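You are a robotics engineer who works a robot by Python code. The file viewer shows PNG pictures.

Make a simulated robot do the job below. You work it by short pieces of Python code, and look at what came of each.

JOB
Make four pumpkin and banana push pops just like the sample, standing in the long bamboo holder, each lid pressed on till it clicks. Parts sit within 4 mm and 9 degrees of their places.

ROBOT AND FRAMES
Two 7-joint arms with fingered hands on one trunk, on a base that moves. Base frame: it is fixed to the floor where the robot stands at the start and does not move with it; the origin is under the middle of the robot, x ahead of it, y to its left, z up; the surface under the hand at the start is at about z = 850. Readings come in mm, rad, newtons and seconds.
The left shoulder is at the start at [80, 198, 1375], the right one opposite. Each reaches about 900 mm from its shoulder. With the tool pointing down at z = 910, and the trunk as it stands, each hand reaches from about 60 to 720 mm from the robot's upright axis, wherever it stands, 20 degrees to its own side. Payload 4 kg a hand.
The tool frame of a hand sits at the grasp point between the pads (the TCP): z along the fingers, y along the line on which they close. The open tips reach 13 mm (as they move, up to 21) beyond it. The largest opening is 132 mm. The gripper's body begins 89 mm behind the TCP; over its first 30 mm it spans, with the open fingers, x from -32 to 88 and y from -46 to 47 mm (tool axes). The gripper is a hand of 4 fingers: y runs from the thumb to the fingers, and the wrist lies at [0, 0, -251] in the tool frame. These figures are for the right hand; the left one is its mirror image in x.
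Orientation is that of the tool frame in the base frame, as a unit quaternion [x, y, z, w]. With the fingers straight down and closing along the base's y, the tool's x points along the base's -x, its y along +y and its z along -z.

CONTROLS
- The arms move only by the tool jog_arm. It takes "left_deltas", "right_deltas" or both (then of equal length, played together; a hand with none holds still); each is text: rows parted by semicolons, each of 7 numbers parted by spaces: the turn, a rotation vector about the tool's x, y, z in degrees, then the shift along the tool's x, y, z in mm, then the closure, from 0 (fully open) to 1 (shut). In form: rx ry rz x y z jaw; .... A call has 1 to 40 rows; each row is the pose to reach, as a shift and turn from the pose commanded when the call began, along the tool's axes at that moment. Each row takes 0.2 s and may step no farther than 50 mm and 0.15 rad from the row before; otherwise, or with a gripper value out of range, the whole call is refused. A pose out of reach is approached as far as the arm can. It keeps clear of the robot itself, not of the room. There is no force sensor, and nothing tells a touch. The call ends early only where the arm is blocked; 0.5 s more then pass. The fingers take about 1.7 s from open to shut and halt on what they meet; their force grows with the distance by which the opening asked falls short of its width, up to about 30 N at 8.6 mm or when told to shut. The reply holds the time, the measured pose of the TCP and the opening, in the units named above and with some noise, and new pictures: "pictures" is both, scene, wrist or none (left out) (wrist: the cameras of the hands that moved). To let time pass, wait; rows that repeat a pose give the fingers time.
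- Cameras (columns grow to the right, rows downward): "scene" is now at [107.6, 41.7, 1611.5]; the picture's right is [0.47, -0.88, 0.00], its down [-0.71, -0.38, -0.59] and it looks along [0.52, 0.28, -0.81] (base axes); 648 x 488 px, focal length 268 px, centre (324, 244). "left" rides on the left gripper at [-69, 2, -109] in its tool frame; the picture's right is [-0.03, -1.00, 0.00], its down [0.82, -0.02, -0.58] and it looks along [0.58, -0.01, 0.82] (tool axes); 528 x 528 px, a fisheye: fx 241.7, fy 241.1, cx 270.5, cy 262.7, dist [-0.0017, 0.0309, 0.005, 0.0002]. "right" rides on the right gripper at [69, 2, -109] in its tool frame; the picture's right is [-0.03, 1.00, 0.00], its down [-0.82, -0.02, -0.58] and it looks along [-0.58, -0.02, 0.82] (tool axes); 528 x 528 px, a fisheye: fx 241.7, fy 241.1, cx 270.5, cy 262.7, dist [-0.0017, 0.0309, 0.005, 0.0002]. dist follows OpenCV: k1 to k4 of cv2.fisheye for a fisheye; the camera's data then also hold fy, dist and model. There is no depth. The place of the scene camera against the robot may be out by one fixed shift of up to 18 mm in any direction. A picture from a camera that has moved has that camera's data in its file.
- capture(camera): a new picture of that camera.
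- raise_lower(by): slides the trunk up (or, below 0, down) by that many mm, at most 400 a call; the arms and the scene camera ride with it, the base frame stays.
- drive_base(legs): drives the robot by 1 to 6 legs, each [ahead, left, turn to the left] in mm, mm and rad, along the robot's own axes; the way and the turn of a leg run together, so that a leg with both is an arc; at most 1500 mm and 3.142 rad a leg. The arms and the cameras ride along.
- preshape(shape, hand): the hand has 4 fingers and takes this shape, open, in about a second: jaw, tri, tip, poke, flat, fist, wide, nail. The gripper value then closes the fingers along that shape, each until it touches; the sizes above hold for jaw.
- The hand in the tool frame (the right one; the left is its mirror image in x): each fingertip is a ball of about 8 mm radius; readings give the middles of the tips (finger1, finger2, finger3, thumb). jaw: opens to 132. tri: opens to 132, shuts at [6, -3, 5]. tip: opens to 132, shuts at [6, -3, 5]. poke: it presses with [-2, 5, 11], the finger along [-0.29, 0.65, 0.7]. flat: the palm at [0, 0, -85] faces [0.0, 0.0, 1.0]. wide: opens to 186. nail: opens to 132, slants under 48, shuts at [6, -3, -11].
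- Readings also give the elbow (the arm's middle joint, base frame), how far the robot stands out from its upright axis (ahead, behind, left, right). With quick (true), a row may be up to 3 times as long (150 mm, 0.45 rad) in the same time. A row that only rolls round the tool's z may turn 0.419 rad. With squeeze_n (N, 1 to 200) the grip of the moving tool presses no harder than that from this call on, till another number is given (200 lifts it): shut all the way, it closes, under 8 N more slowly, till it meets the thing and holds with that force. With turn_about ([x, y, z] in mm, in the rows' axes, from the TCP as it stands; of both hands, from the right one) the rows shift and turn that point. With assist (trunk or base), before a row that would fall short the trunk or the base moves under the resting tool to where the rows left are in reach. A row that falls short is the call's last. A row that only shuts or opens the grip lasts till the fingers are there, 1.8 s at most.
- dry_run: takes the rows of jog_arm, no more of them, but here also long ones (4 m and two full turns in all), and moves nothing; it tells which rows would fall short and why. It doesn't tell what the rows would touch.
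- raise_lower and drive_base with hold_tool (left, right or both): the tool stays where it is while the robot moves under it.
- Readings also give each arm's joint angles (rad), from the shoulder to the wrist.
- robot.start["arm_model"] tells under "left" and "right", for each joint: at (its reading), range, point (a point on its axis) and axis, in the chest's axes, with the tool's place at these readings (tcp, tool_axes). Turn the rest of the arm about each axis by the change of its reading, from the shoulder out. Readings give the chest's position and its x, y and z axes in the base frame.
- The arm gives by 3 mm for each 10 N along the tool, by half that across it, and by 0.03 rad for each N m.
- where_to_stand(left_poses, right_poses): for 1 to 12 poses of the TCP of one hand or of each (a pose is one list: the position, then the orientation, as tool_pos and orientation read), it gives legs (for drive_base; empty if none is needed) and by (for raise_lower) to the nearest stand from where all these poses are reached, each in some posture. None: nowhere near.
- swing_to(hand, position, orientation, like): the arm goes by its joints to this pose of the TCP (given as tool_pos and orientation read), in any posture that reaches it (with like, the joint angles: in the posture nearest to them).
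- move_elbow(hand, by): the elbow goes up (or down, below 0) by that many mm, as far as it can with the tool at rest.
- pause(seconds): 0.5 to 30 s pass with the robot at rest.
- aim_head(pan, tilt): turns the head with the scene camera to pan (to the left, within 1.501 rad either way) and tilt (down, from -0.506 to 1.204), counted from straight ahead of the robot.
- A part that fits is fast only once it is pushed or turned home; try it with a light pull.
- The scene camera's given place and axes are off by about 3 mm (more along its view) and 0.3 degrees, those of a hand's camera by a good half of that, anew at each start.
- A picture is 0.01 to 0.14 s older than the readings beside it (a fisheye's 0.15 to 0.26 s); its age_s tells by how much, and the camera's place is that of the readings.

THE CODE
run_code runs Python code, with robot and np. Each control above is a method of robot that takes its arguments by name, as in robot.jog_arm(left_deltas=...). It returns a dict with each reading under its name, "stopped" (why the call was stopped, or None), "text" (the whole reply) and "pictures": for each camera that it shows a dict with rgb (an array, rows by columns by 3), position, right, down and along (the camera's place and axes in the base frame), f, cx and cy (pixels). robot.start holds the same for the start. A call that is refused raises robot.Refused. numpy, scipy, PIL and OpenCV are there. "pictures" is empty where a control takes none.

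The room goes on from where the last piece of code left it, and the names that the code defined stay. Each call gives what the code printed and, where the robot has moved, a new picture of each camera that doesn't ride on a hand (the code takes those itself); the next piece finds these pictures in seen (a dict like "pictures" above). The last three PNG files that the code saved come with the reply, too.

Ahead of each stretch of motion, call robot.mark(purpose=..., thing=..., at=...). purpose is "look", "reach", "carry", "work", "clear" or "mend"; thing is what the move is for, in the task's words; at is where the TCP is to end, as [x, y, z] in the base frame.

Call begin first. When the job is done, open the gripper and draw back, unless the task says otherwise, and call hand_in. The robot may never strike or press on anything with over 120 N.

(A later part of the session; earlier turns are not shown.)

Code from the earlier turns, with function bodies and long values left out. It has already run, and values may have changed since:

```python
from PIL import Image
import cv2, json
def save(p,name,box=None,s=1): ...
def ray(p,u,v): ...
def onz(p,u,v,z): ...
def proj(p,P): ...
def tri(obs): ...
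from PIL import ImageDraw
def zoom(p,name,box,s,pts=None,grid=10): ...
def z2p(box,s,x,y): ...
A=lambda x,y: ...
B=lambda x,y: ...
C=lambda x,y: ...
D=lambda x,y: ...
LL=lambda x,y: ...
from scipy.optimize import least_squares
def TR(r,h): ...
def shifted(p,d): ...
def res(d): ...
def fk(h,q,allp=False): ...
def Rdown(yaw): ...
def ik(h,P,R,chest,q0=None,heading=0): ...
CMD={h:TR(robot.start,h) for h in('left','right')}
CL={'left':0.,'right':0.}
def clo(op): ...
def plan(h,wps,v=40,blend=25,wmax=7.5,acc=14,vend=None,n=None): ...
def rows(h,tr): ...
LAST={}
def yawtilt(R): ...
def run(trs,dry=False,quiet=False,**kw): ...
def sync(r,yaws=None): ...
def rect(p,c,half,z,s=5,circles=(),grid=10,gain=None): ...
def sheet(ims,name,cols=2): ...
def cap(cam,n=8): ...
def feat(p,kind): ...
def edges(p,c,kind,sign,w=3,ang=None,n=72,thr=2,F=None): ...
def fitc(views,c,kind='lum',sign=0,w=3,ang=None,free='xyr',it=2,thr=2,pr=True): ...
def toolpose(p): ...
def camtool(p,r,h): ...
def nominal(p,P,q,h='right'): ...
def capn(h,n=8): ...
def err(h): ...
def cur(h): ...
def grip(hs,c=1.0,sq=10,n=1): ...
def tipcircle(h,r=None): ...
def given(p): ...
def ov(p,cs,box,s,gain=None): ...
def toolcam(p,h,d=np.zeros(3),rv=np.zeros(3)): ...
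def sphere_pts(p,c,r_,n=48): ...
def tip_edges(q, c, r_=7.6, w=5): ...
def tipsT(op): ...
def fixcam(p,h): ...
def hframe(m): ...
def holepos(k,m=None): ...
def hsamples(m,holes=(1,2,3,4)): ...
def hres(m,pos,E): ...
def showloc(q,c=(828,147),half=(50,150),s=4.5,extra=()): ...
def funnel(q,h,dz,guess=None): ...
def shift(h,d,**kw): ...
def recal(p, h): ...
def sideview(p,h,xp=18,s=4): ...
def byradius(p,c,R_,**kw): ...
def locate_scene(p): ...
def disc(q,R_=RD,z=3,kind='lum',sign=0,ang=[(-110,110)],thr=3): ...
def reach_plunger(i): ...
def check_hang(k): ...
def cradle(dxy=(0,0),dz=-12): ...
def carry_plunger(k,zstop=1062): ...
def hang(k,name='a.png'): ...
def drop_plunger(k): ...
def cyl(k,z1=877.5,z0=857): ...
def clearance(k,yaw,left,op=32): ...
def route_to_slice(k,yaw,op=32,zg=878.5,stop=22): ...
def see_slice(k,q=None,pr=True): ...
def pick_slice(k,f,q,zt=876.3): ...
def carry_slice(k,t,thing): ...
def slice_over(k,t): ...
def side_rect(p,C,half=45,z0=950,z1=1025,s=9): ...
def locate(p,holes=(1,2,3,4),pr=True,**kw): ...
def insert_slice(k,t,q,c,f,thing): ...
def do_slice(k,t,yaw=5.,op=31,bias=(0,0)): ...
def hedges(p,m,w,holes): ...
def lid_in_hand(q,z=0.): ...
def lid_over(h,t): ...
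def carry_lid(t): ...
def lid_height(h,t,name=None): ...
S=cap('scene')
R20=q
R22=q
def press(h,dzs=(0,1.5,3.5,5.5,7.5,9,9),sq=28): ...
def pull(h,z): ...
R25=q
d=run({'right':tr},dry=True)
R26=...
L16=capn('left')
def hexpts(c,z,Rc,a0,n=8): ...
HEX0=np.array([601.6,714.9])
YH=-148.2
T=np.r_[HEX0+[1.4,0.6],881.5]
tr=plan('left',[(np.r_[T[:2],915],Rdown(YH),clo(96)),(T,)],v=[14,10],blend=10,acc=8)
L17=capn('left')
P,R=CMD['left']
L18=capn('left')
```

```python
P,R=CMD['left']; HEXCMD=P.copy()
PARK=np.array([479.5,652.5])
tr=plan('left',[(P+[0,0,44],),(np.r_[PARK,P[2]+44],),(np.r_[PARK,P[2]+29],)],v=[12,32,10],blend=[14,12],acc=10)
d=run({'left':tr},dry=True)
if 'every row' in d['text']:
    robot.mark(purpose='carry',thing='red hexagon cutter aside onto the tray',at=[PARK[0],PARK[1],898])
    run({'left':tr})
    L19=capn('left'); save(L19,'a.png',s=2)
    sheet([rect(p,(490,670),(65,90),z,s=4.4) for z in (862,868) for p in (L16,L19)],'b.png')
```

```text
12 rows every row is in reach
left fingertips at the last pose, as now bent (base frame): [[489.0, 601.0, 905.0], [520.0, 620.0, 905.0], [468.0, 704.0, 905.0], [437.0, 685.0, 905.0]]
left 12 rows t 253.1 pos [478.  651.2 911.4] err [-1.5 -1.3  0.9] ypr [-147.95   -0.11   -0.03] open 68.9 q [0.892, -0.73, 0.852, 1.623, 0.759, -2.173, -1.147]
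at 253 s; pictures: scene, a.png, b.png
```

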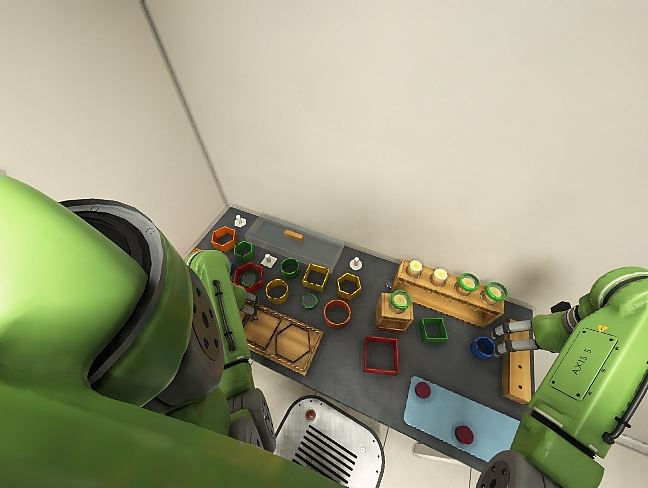

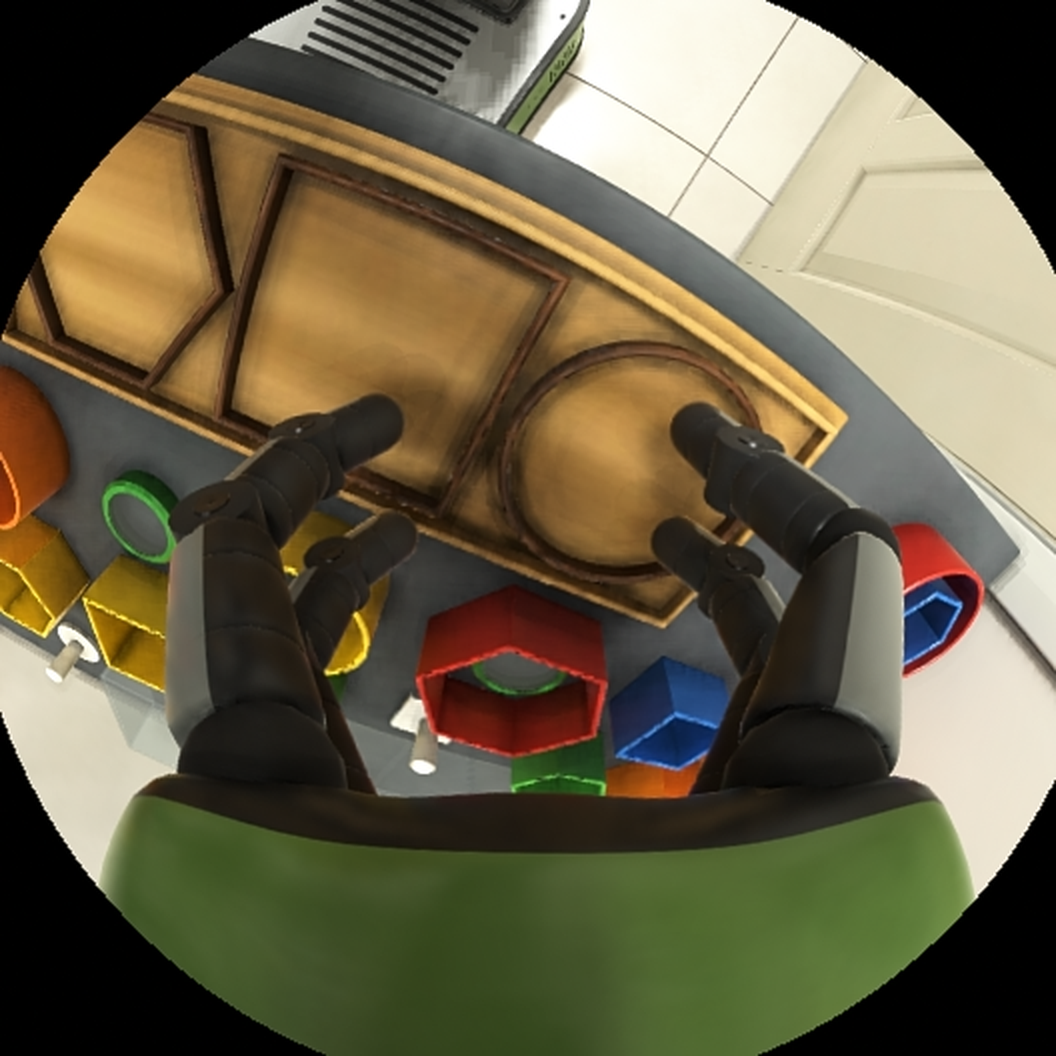

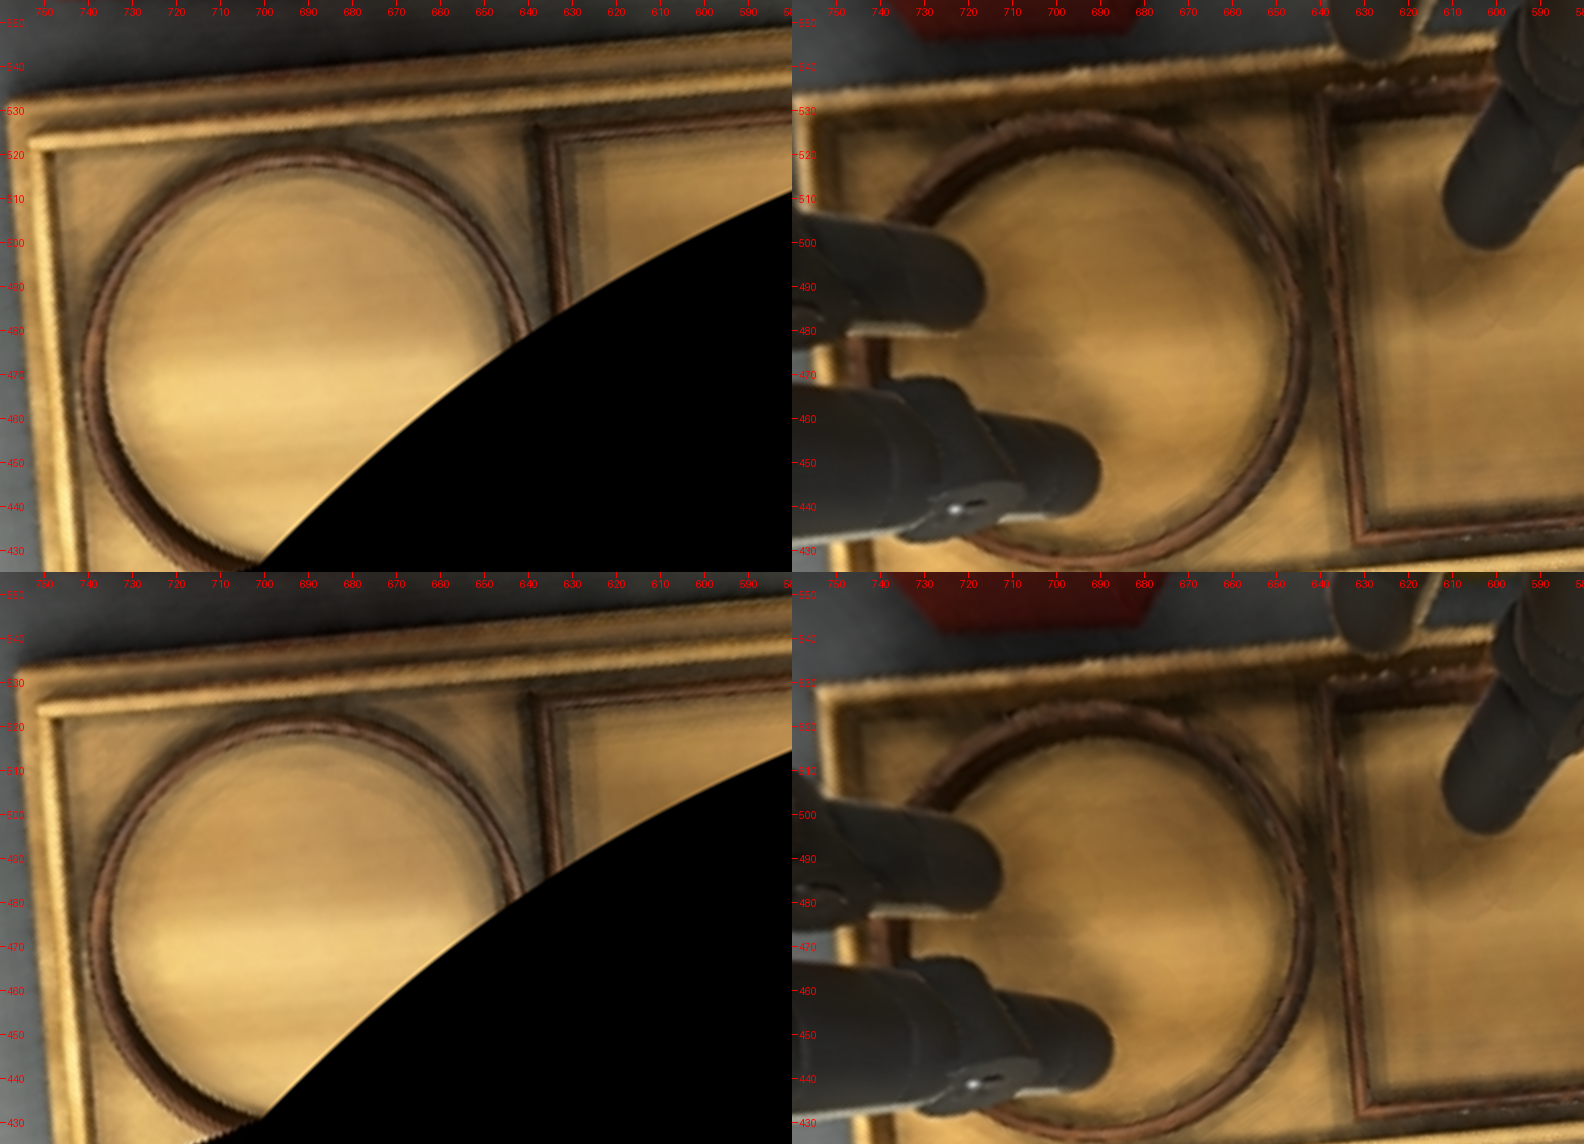

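```python
S2=cap('scene')
print(LAST['left_fingertips'])
a=zoom(L19,None,(190,280,330,400),6,pts=hexpts(HEX0,890.5,49,91.8)+hexpts(HEX0,850,49,91.8))
b=zoom(S2,None,(215,245,285,305),12,pts=hexpts(HEX0,890.5,49,91.8))
sheet([a,b],'a.png')
sheet([ov(L17,[],(150,130,400,340),3.6),ov(L18,[],(150,130,400,340),3.6)],'b.png')
print(LAST['text'])
```

```text
[[-18.2, 43.6, 5.0], [18.5, 43.2, 4.3], [17.5, -42.3, 4.9], [-17.6, -42.1, 5.6]]
time_s: 253.1
left_tool_pos: [478.0, 651.2, 911.4]
left_orientation: [0.961, 0.276, -0.001, 0.0]
left_opening: 68.9
left_shape: jaw
left_fingertips: [[-18.2, 43.6, 5.0], [18.5, 43.2, 4.3], [17.5, -42.3, 4.9], [-17.6, -42.1, 5.6]]
left_joint angles: [0.892, -0.73, 0.852, 1.623, 0.759, -2.173, -1.147]
left_elbow: [286.5, 415.4, 1146.8]
right_tool_pos: [678.2, -13.5, 1064.7]
right_orientation: [-0.131, 0.991, -0.001, 0.0]
right_opening: 99.2
right_shape: jaw
right_fingertips: [[17.6, 57.8, 5.7], [-18.1, 57.8, 6.2], [-18.3, -58.5, 4.7], [19.5, -56.7, 5.9]]
right_joint angles: [0.202, -0.562, 1.534, 1.014, 2.054, 2.628, 0.021]
right_elbow: [392.1, 43.4, 1225.6]
left joints allow a turn about the tool's z of: [1.92, -1.047]
trunk travel left (down, up): [-842.0, -2.0]
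robot x, y, heading: [241.8, 263.0, -0.001]
stands out: [493.0, 275.0, 468.0, 350.0]
chest position: [242.8, 258.9, 1433.5]
chest axes: [[1.0, 0.0019, -0.0011], [-0.0019, 1.0, -0.0002], [0.0011, 0.0002, 1.0]]
head pan, tilt: [0.494, 0.942]
at 253 s; pictures: a.png, b.png
```

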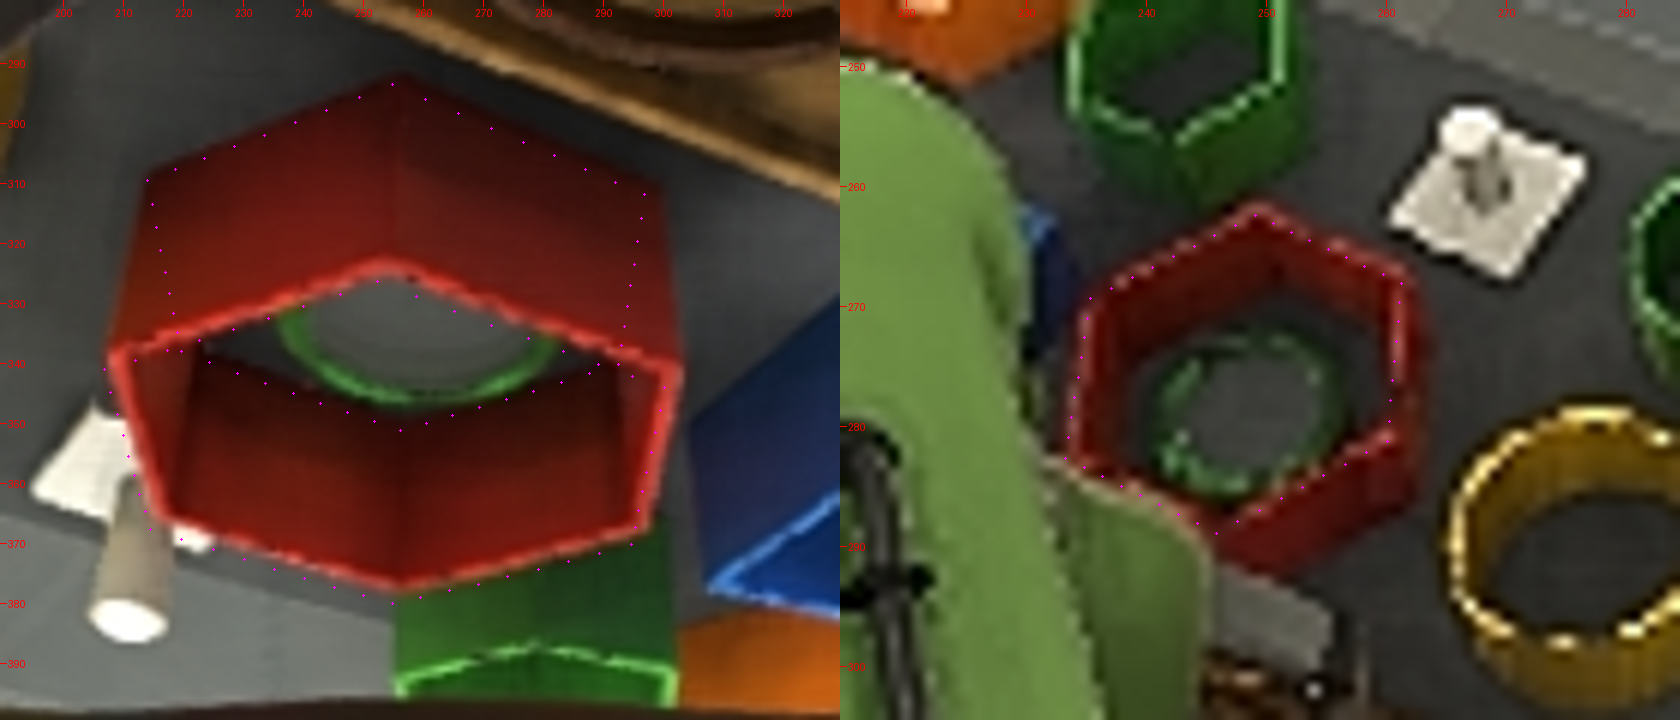

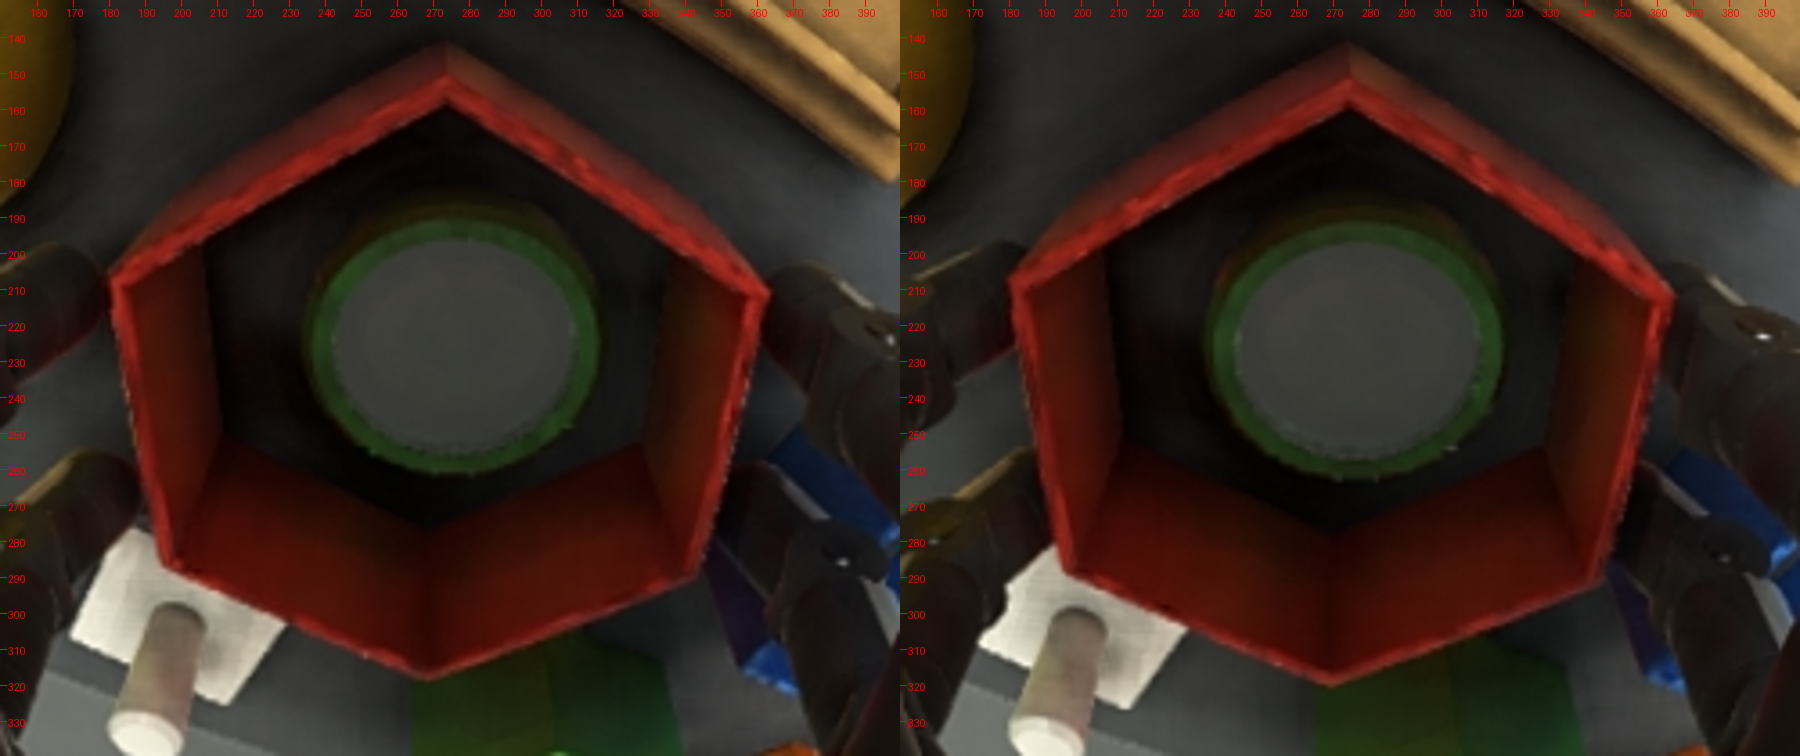

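```python
S2=cap('scene',16)
print(S['position'],S2['position'])
box=(230,250,300,310)
a=zoom(S,None,box,10); b=zoom(S2,None,box,10)
dd=np.clip(128+3*(S['rgb'].astype(float)-S2['rgb']),0,255).astype(np.uint8)
c=zoom({'rgb':dd},None,box,10)
sheet([a,b,c],'a.png',cols=2)
def ecc(A,B,box):
    f=lambda p:p['rgb'][box[1]:box[3],box[0]:box[2]].astype(np.float32)
    a,b=f(A),f(B)
    def res(v):
        M=np.float32([[1,0,box[0]+v[0]],[0,1,box[1]+v[1]]])
        from scipy.ndimage import map_coordinates
        Y,X=np.mgrid[box[1]:box[3],box[0]:box[2]]
        w=np.stack([map_coordinates(B['rgb'][...,k].astype(float),[Y+v[1],X+v[0]],order=3) for k in range(3)],-1)
        return (w*v[2]-a).ravel()
    return least_squares(res,[0,0,1.]).x
print('hex',ecc(S,S2,(251,274,265,290)),'yellow',ecc(S,S2,(266,279,290,304)),'green',ecc(S,S2,(280,258,300,279)))
```

```text
[ 345.32  293.36 1653.79] [ 343.32  292.66 1654.29]
hex [ 0.24 -0.33  0.8 ] yellow [ 0.17 -0.21  0.89] green [ 0.14 -0.13  0.96]
at 253 s; pictures: a.png
```

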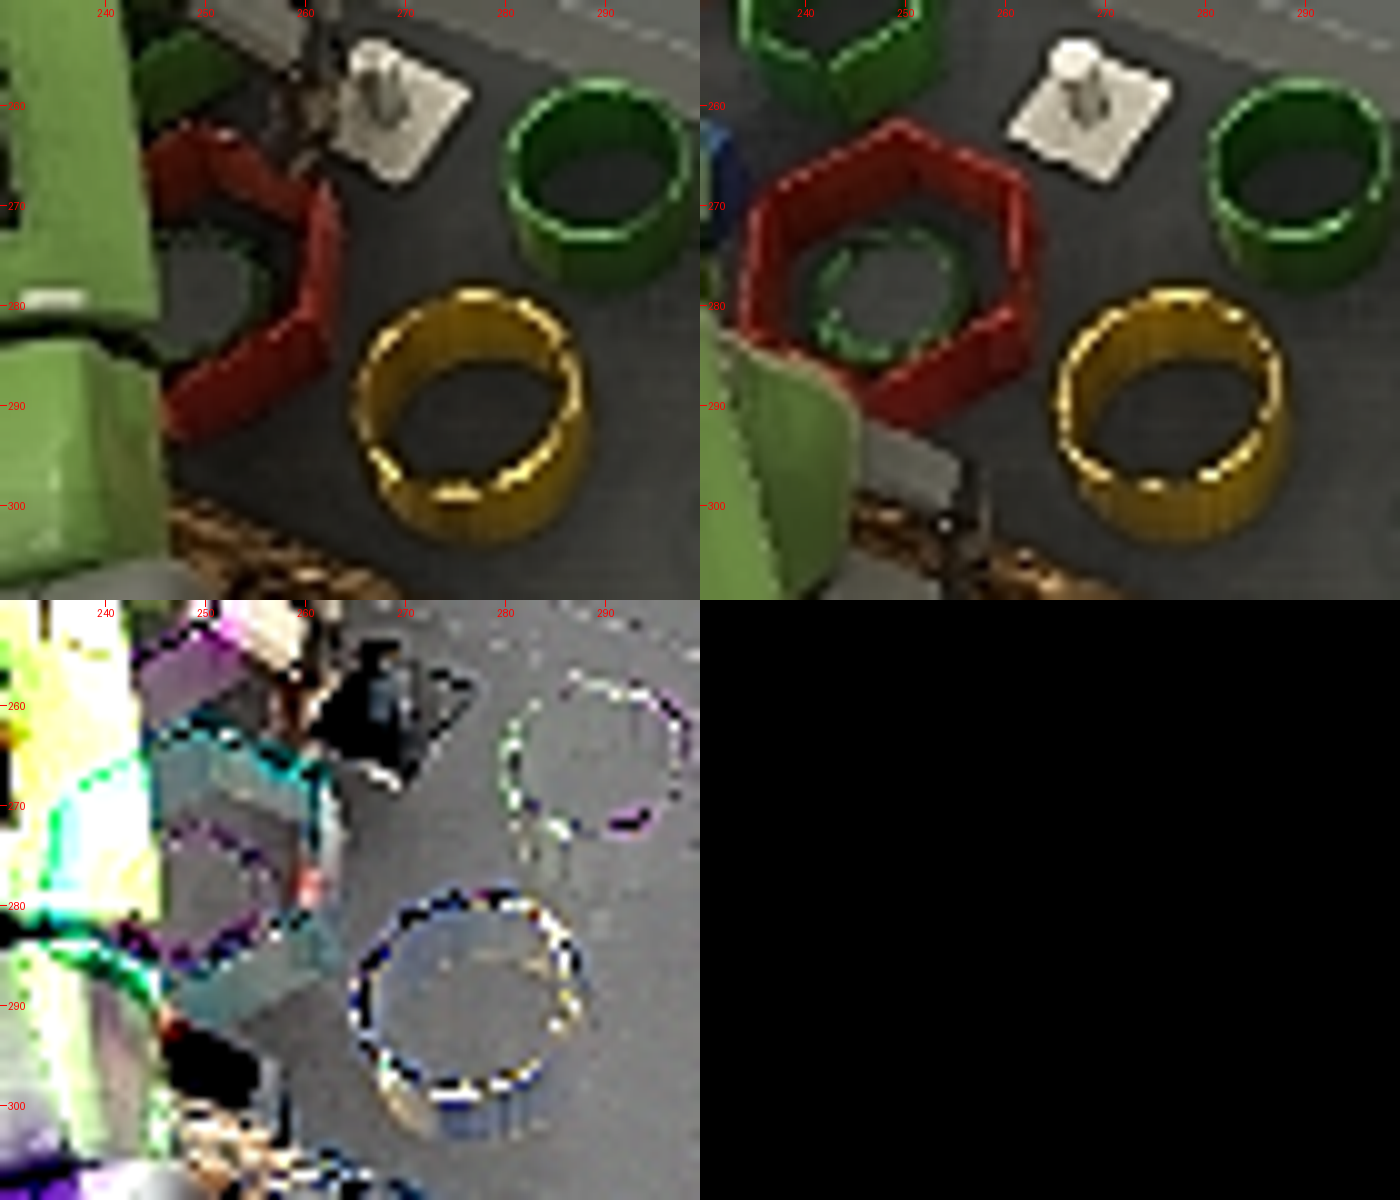

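```python
def toolplane(p,xp,y0=-100,y1=100,z0=-95,z1=25,s=6):
    ys=np.arange(y0,y1,1/s); zs=np.arange(z0,z1,1/s); Z,Y=np.meshgrid(zs,ys,indexing='ij')
    X=np.stack([np.full_like(Y,xp),Y,Z],-1)@p['R'].T+p['tcp']
    uv=proj(p,X).astype(np.float32); a=cv2.remap(p['rgb'],uv[...,0],uv[...,1],cv2.INTER_CUBIC)
    a=(255*(a/255.)**.55).astype(np.uint8)
    im=Image.fromarray(a); d=ImageDraw.Draw(im)
    for y in range(y0,y1,10):
        d.text(((y-y0)*s-6,2),str(y),fill='red')
        for z in range(-90,z1,10): d.ellipse([(y-y0)*s-1,(z-z0)*s-1,(y-y0)*s+1,(z-z0)*s+1],fill='cyan')
    for z in range(-90,z1,10): d.text((2,(z-z0)*s-5),str(z),fill='red')
    return im
sheet([toolplane(L19,-18),toolplane(L17,-18)],'a.png',cols=1)
sheet([toolplane(R25,18),toolplane(R22,18)],'b.png',cols=1)
```

```text
at 253 s; pictures: a.png, b.png
```

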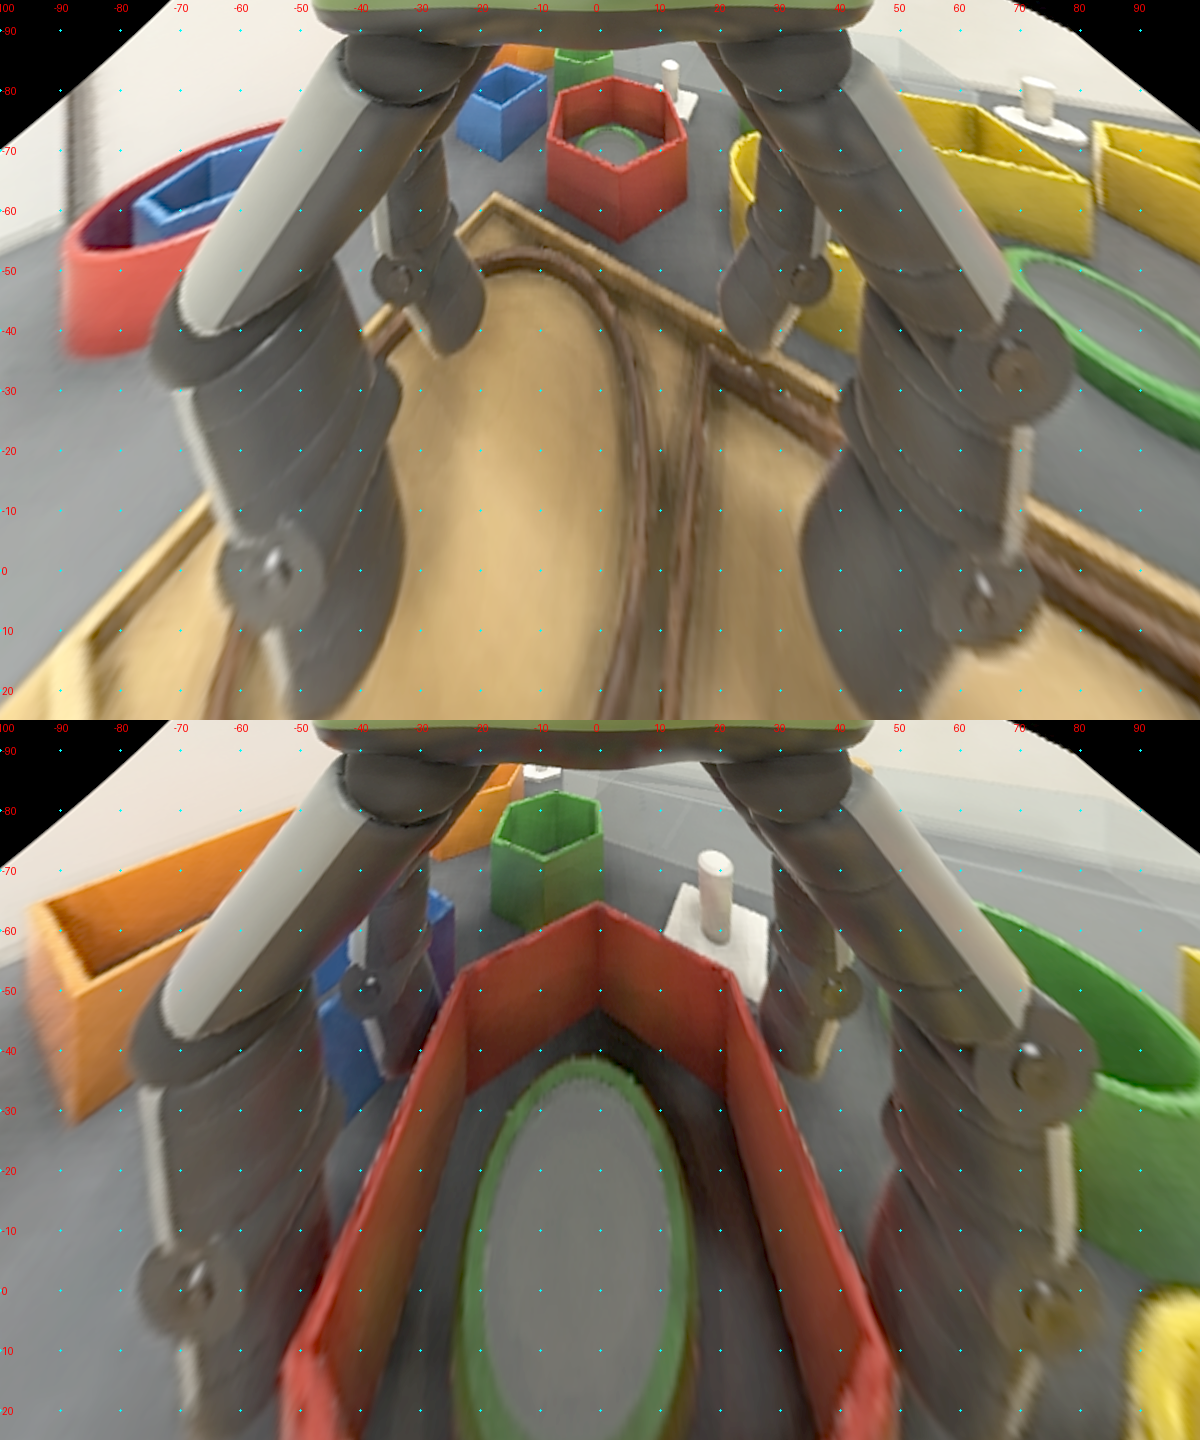

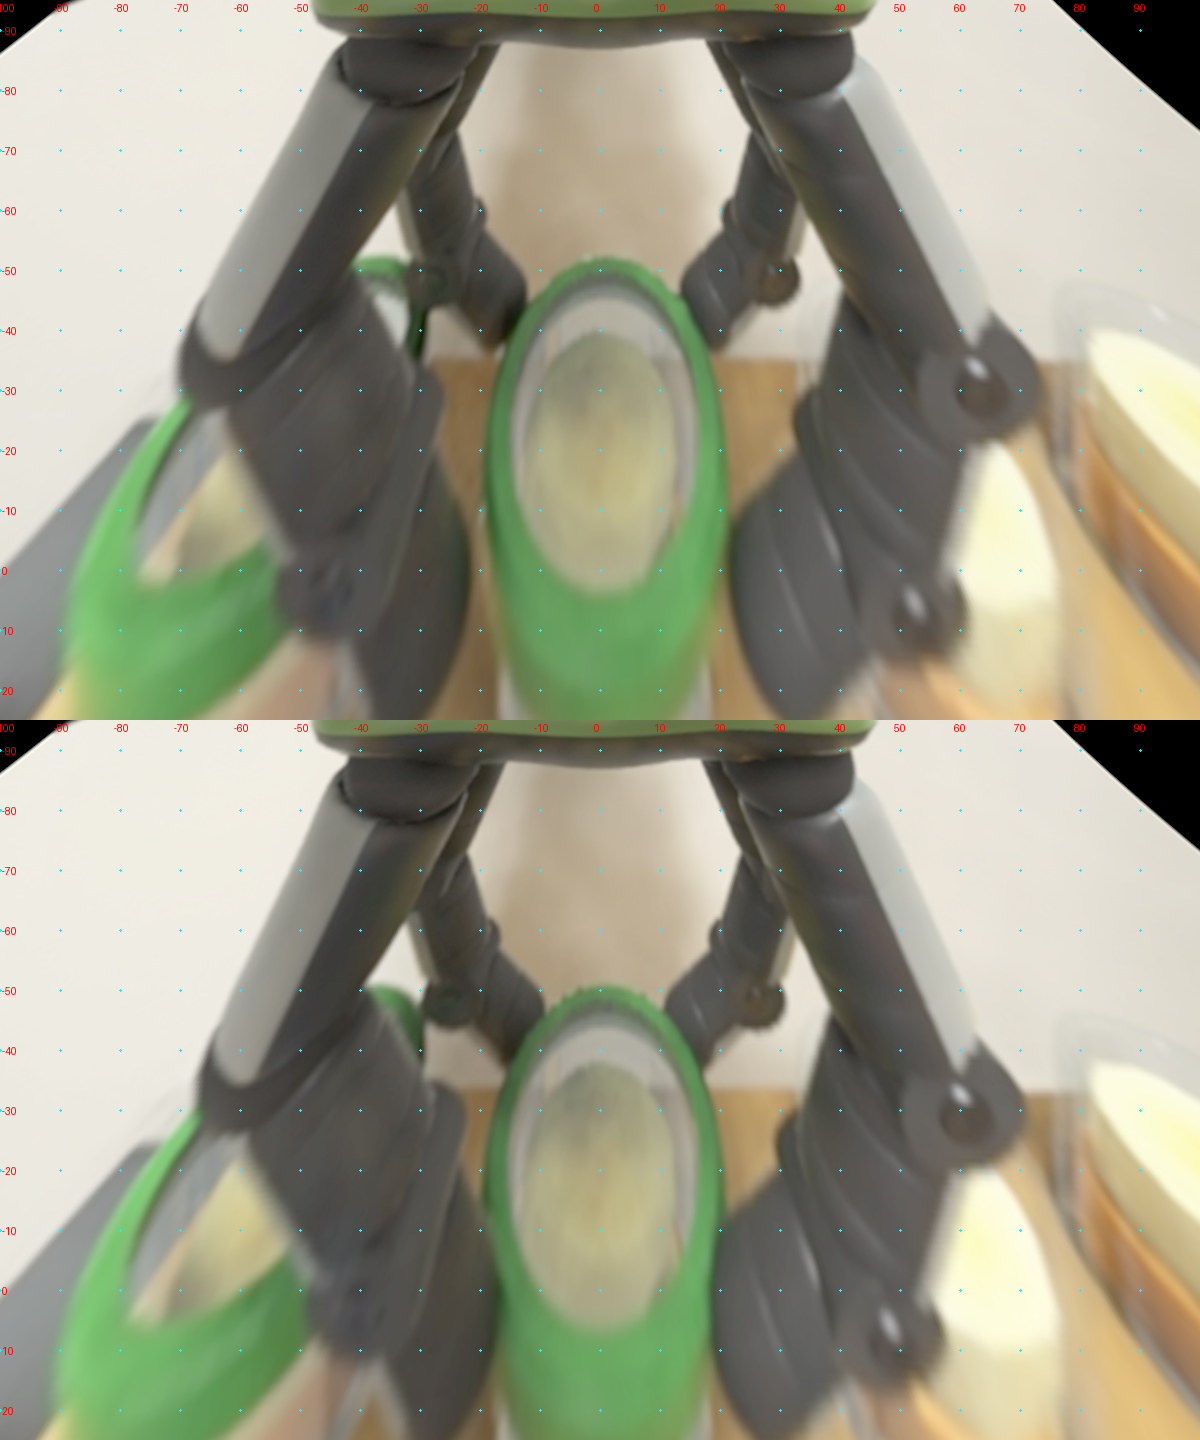

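```python
sheet([rect(p,(630,505),(110,150),890.5,s=3,grid=20) for p in (L16,L19,S2,R26)],'a.png')
print(fitc([L16],(605,607,890.5,33.5),'lum',-1,w=3))
print(fitc([L16,L19],(631,504,863.5,20.3),'green',1,w=3))
print(fitc([S2],(631,504,863.5,20.3),'green',1,w=3))
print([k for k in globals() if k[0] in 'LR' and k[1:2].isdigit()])
```

```text
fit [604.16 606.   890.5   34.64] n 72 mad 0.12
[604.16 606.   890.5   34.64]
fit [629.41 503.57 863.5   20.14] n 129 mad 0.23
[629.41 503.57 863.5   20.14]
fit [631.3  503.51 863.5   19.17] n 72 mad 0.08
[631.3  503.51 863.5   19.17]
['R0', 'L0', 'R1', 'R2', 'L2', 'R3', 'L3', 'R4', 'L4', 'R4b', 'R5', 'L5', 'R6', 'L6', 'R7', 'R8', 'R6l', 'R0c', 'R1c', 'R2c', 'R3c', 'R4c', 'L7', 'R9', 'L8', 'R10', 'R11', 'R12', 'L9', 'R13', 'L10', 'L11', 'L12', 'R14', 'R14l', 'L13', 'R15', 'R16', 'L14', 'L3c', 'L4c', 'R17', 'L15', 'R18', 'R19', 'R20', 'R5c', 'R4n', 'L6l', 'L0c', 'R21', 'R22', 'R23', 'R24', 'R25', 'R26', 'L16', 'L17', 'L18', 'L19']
at 253 s; pictures: a.png
```

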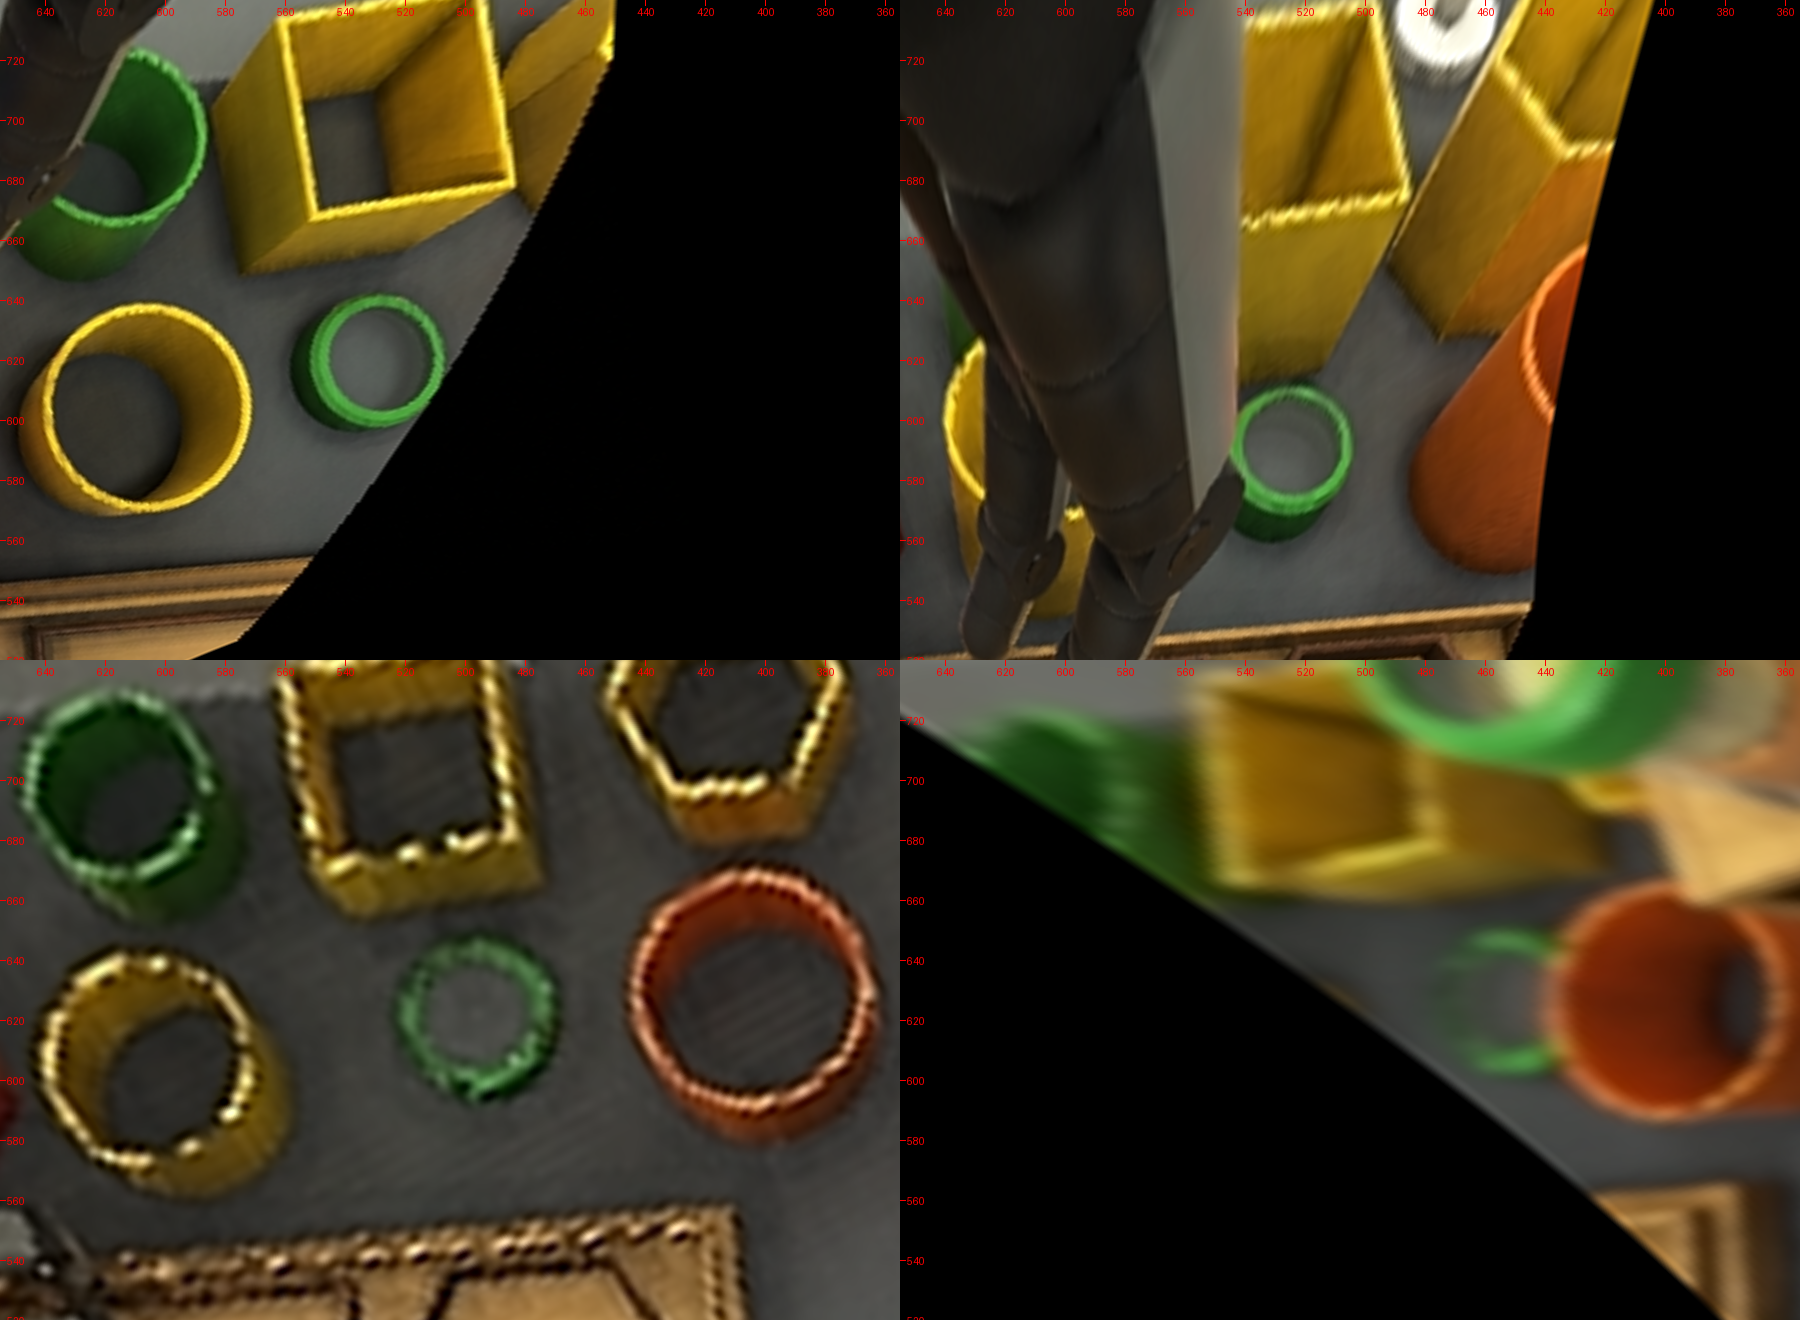

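```python
H=np.array([631.3,506.3,892])
tr=plan('left',[((555,580,938),Rdown(-166),clo(56)),((H[0],H[1],925),Rdown(-180),clo(47)),(H,)],v=[36,32,14],blend=[45,16],acc=11)
d=run({'left':tr},dry=True)
print([np.round(t[0]) for t in tr])
if 'every row' in d['text']:
    robot.mark(purpose='reach',thing='third lid',at=[H[0],H[1],864])
    run({'left':tr})
    q=capn('left'); L20=q
    w=fitc([q],(630,503.5,863.5,20.3),'green',1,w=3)
    print(w,q['tcp'],CMD['left'][0],tipcircle('left'))
    save(q,'a.png',s=2); rect(q,(630,505),(80,130),890.5,s=5).save('b.png')
```

```text
12 rows every row is in reach
left fingertips at the last pose, as now bent (base frame): [[613.0, 462.0, 888.0], [649.0, 462.0, 888.0], [649.0, 547.0, 888.0], [613.0, 547.0, 888.0]]
[array([483., 649., 912.]), array([493., 640., 915.]), array([509., 624., 921.]), array([532., 602., 929.]), array([555., 580., 934.]), array([577., 559., 934.]), array([598., 539., 931.]), array([617., 520., 927.]), array([629., 509., 921.]), array([631., 506., 909.]), array([631., 506., 897.]), array([631., 506., 892.])]
STOPPED stopped in row 3 (left hand): the arm was blocked (arm near the robot's body); the commanded pose is now the measured one
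time_s: 254.4
left_tool_pos: [492.8, 636.7, 914.5]
left_orientation: [0.969, 0.248, -0.002, 0.0]
left_opening: 48.2
left_shape: jaw
left_fingertips: [[-18.0, 27.7, 4.6], [18.1, 27.9, 3.8], [17.5, -28.0, 2.8], [-17.7, -30.4, 4.4]]
left_joint angles: [0.81, -0.737, 0.862, 1.642, 0.778, -2.208, -1.101]
left_elbow: [282.1, 414.3, 1147.4]
right_tool_pos: [678.0, -13.7, 1064.7]
right_orientation: [-0.131, 0.991, -0.001, 0.0]
right_opening: 99.2
right_shape: jaw
right_fingertips: [[17.6, 57.8, 5.7], [-18.1, 57.8, 6.2], [-18.3, -58.5, 4.7], [19.5, -56.7, 5.9]]
right_joint angles: [0.202, -0.564, 1.548, 1.005, 2.046, 2.637, 0.014]
right_elbow: [391.4, 46.2, 1223.0]
left joints allow a turn about the tool's z of: [1.92, 0.0]
trunk travel left (down, up): [-839.0, 1.0]
robot x, y, heading: [241.8, 263.0, -0.001]
stands out: [492.0, 275.0, 450.0, 350.0]
chest position: [242.5, 258.4, 1430.4]
chest axes: [[1.0, 0.0018, -0.001], [-0.0018, 1.0, -0.0001], [0.001, 0.0001, 1.0]]
head pan, tilt: [0.494, 0.942]
stopped in row 3 (left hand): the arm was blocked (arm near the robot's body); the commanded pose is now the measured one
Traceback (most recent call last):
  File "code104", line 7, in <module>
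    run({'left':tr})
    ~~~^^^^^^^^^^^^^
  File "code8", line 52, in run
    print('STOPPED',r['stopped']); print(r['text']); raise RuntimeError('stopped')
                                                     ^^^^^^^^^^^^^^^^^^^^^^^^^^^^^
RuntimeError: stopped
at 254 s; pictures: scene
```

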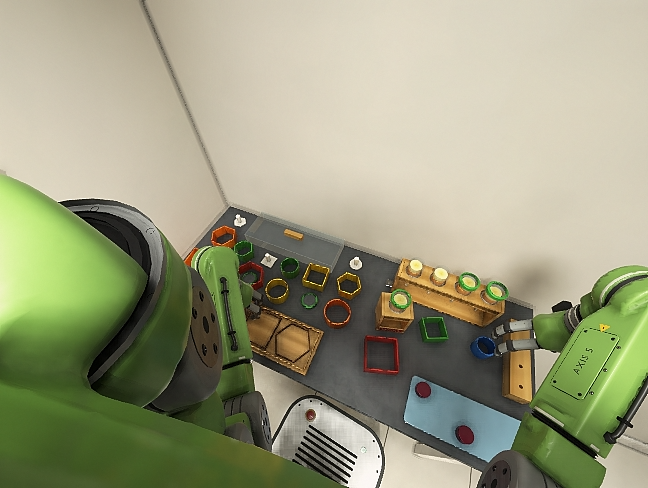

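```python
def resync(h):
    P,R=TR(LAST,h); CMD[h]=(P.copy(),R.copy())
resync('left'); CL['left']=clo(47)
print(CMD['left'][0],yawtilt(CMD['left'][1]))
tr=plan('left',[((585,625,925),Rdown(-156),clo(47)),((H[0],H[1],922),Rdown(-180),clo(47)),(H,)],v=[30,32,14],blend=[45,16],acc=11)
d=run({'left':tr},dry=True)
print([np.round(t[0]) for t in tr])
if 'every row' in d['text']:
    robot.mark(purpose='reach',thing='third lid',at=[H[0],H[1],864])
    run({'left':tr})
    q=capn('left'); L20=q
    w=fitc([q],(630,503.5,863.5,20.3),'green',1,w=3)
    print(w,q['tcp'],CMD['left'][0],tipcircle('left'))
    save(q,'a.png',s=2); rect(q,(630,505),(80,130),890.5,s=5).save('b.png')
```

```text
[492.8 636.7 914.5] [-151.29   -0.22   -0.06]
12 rows every row is in reach
left fingertips at the last pose, as now bent (base frame): [[613.0, 470.0, 890.0], [649.0, 470.0, 890.0], [649.0, 545.0, 890.0], [613.0, 545.0, 890.0]]
[array([498., 636., 915.]), array([512., 634., 917.]), array([536., 631., 919.]), array([563., 625., 922.]), array([586., 609., 924.]), array([601., 584., 924.]), array([612., 556., 923.]), array([623., 529., 923.]), array([629., 512., 920.]), array([631., 506., 909.]), array([631., 506., 897.]), array([631., 506., 892.])]
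STOPPED stopped in row 1 (left hand): the arm was blocked (arm near the robot's body); the commanded pose is now the measured one
time_s: 255.5
left_tool_pos: [492.6, 636.4, 914.2]
left_orientation: [0.969, 0.248, -0.002, 0.0]
left_opening: 52.4
left_shape: jaw
left_fingertips: [[-17.5, 33.8, 5.4], [17.9, 33.9, 4.2], [18.2, -34.1, 5.1], [-18.5, -33.8, 4.9]]
left_joint angles: [0.81, -0.738, 0.862, 1.642, 0.778, -2.206, -1.103]
left_elbow: [282.1, 414.3, 1147.4]
right_tool_pos: [678.0, -13.7, 1064.7]
right_orientation: [-0.131, 0.991, 0.0, 0.0]
right_opening: 99.2
right_shape: jaw
right_fingertips: [[17.6, 57.8, 5.7], [-18.1, 57.8, 6.2], [-18.3, -58.5, 4.7], [19.5, -56.7, 5.9]]
right_joint angles: [0.202, -0.564, 1.548, 1.005, 2.046, 2.637, 0.012]
right_elbow: [391.4, 46.2, 1223.0]
left joints allow a turn about the tool's z of: [1.92, 0.0]
trunk travel left (down, up): [-839.0, 1.0]
robot x, y, heading: [241.8, 263.0, -0.001]
stands out: [492.0, 275.0, 451.0, 350.0]
chest position: [242.5, 258.3, 1430.4]
chest axes: [[1.0, 0.0018, -0.001], [-0.0018, 1.0, 0.0], [0.001, 0.0, 1.0]]
head pan, tilt: [0.494, 0.942]
stopped in row 1 (left hand): the arm was blocked (arm near the robot's body); the commanded pose is now the measured one
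Traceback (most recent call last):
  File "code105", line 10, in <module>
    run({'left':tr})
    ~~~^^^^^^^^^^^^^
  File "code8", line 52, in run
    print('STOPPED',r['stopped']); print(r['text']); raise RuntimeError('stopped')
                                                     ^^^^^^^^^^^^^^^^^^^^^^^^^^^^^
RuntimeError: stopped
at 256 s; pictures: scene
```

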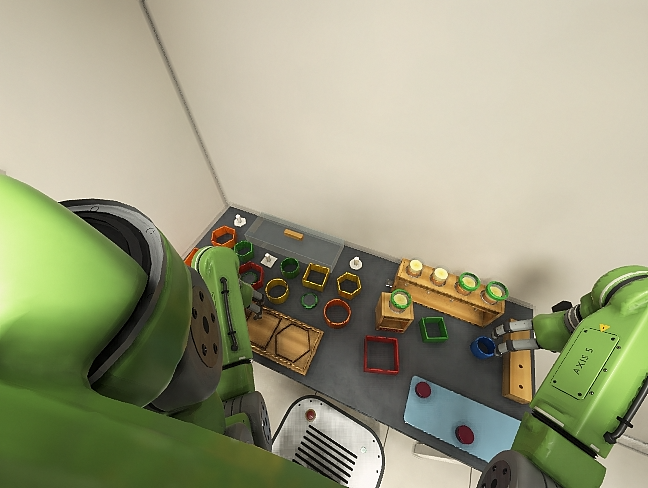

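```python
resync('left'); CL['left']=clo(47)
tr=plan('left',[((565,700,918),Rdown(-149),clo(47)),((632,610,922),Rdown(-165)),((H[0],H[1],920),Rdown(-180),clo(47)),(H,)],v=[28,32,32,14],blend=[35,45,14],acc=11)
d=run({'left':tr},dry=True)
print([np.round(t[0]) for t in tr])
if 'every row' in d['text']:
    robot.mark(purpose='reach',thing='third lid',at=[H[0],H[1],864])
    run({'left':tr})
    q=capn('left'); L20=q
    w=fitc([q],(630,503.5,863.5,20.3),'green',1,w=3)
    print(w,q['tcp'],CMD['left'][0],tipcircle('left'))
    save(q,'a.png',s=2); rect(q,(630,505),(80,130),890.5,s=5).save('b.png')
```

```text
14 rows every row is in reach
left fingertips at the last pose, as now bent (base frame): [[613.0, 473.0, 890.0], [649.0, 473.0, 890.0], [649.0, 541.0, 890.0], [613.0, 541.0, 890.0]]
[array([497., 640., 914.]), array([509., 650., 915.]), array([528., 667., 916.]), array([549., 684., 917.]), array([576., 682., 919.]), array([596., 658., 920.]), array([614., 633., 921.]), array([626., 604., 921.]), array([632., 573., 921.]), array([632., 542., 921.]), array([631., 517., 920.]), array([631., 507., 911.]), array([631., 506., 897.]), array([631., 506., 892.])]
left 14 rows t 259.5 pos [631.3 506.4 895.5] err [0.  0.1 3.5] ypr [-179.89    0.23   -0.23] open 46.9 q [0.161, -0.524, 0.857, 1.386, 0.728, -2.122, -1.002]
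fit [630.9  503.45 863.5   20.3 ] n 72 mad 0.03
[630.9  503.45 863.5   20.3 ] [631.3 506.4 895.5] [631.3 506.3 892. ] (array([-0.54, -0.58, 36.09]), array([-0.02,  0.02, -0.02,  0.02]))
at 259 s; pictures: scene, a.png, b.png
```

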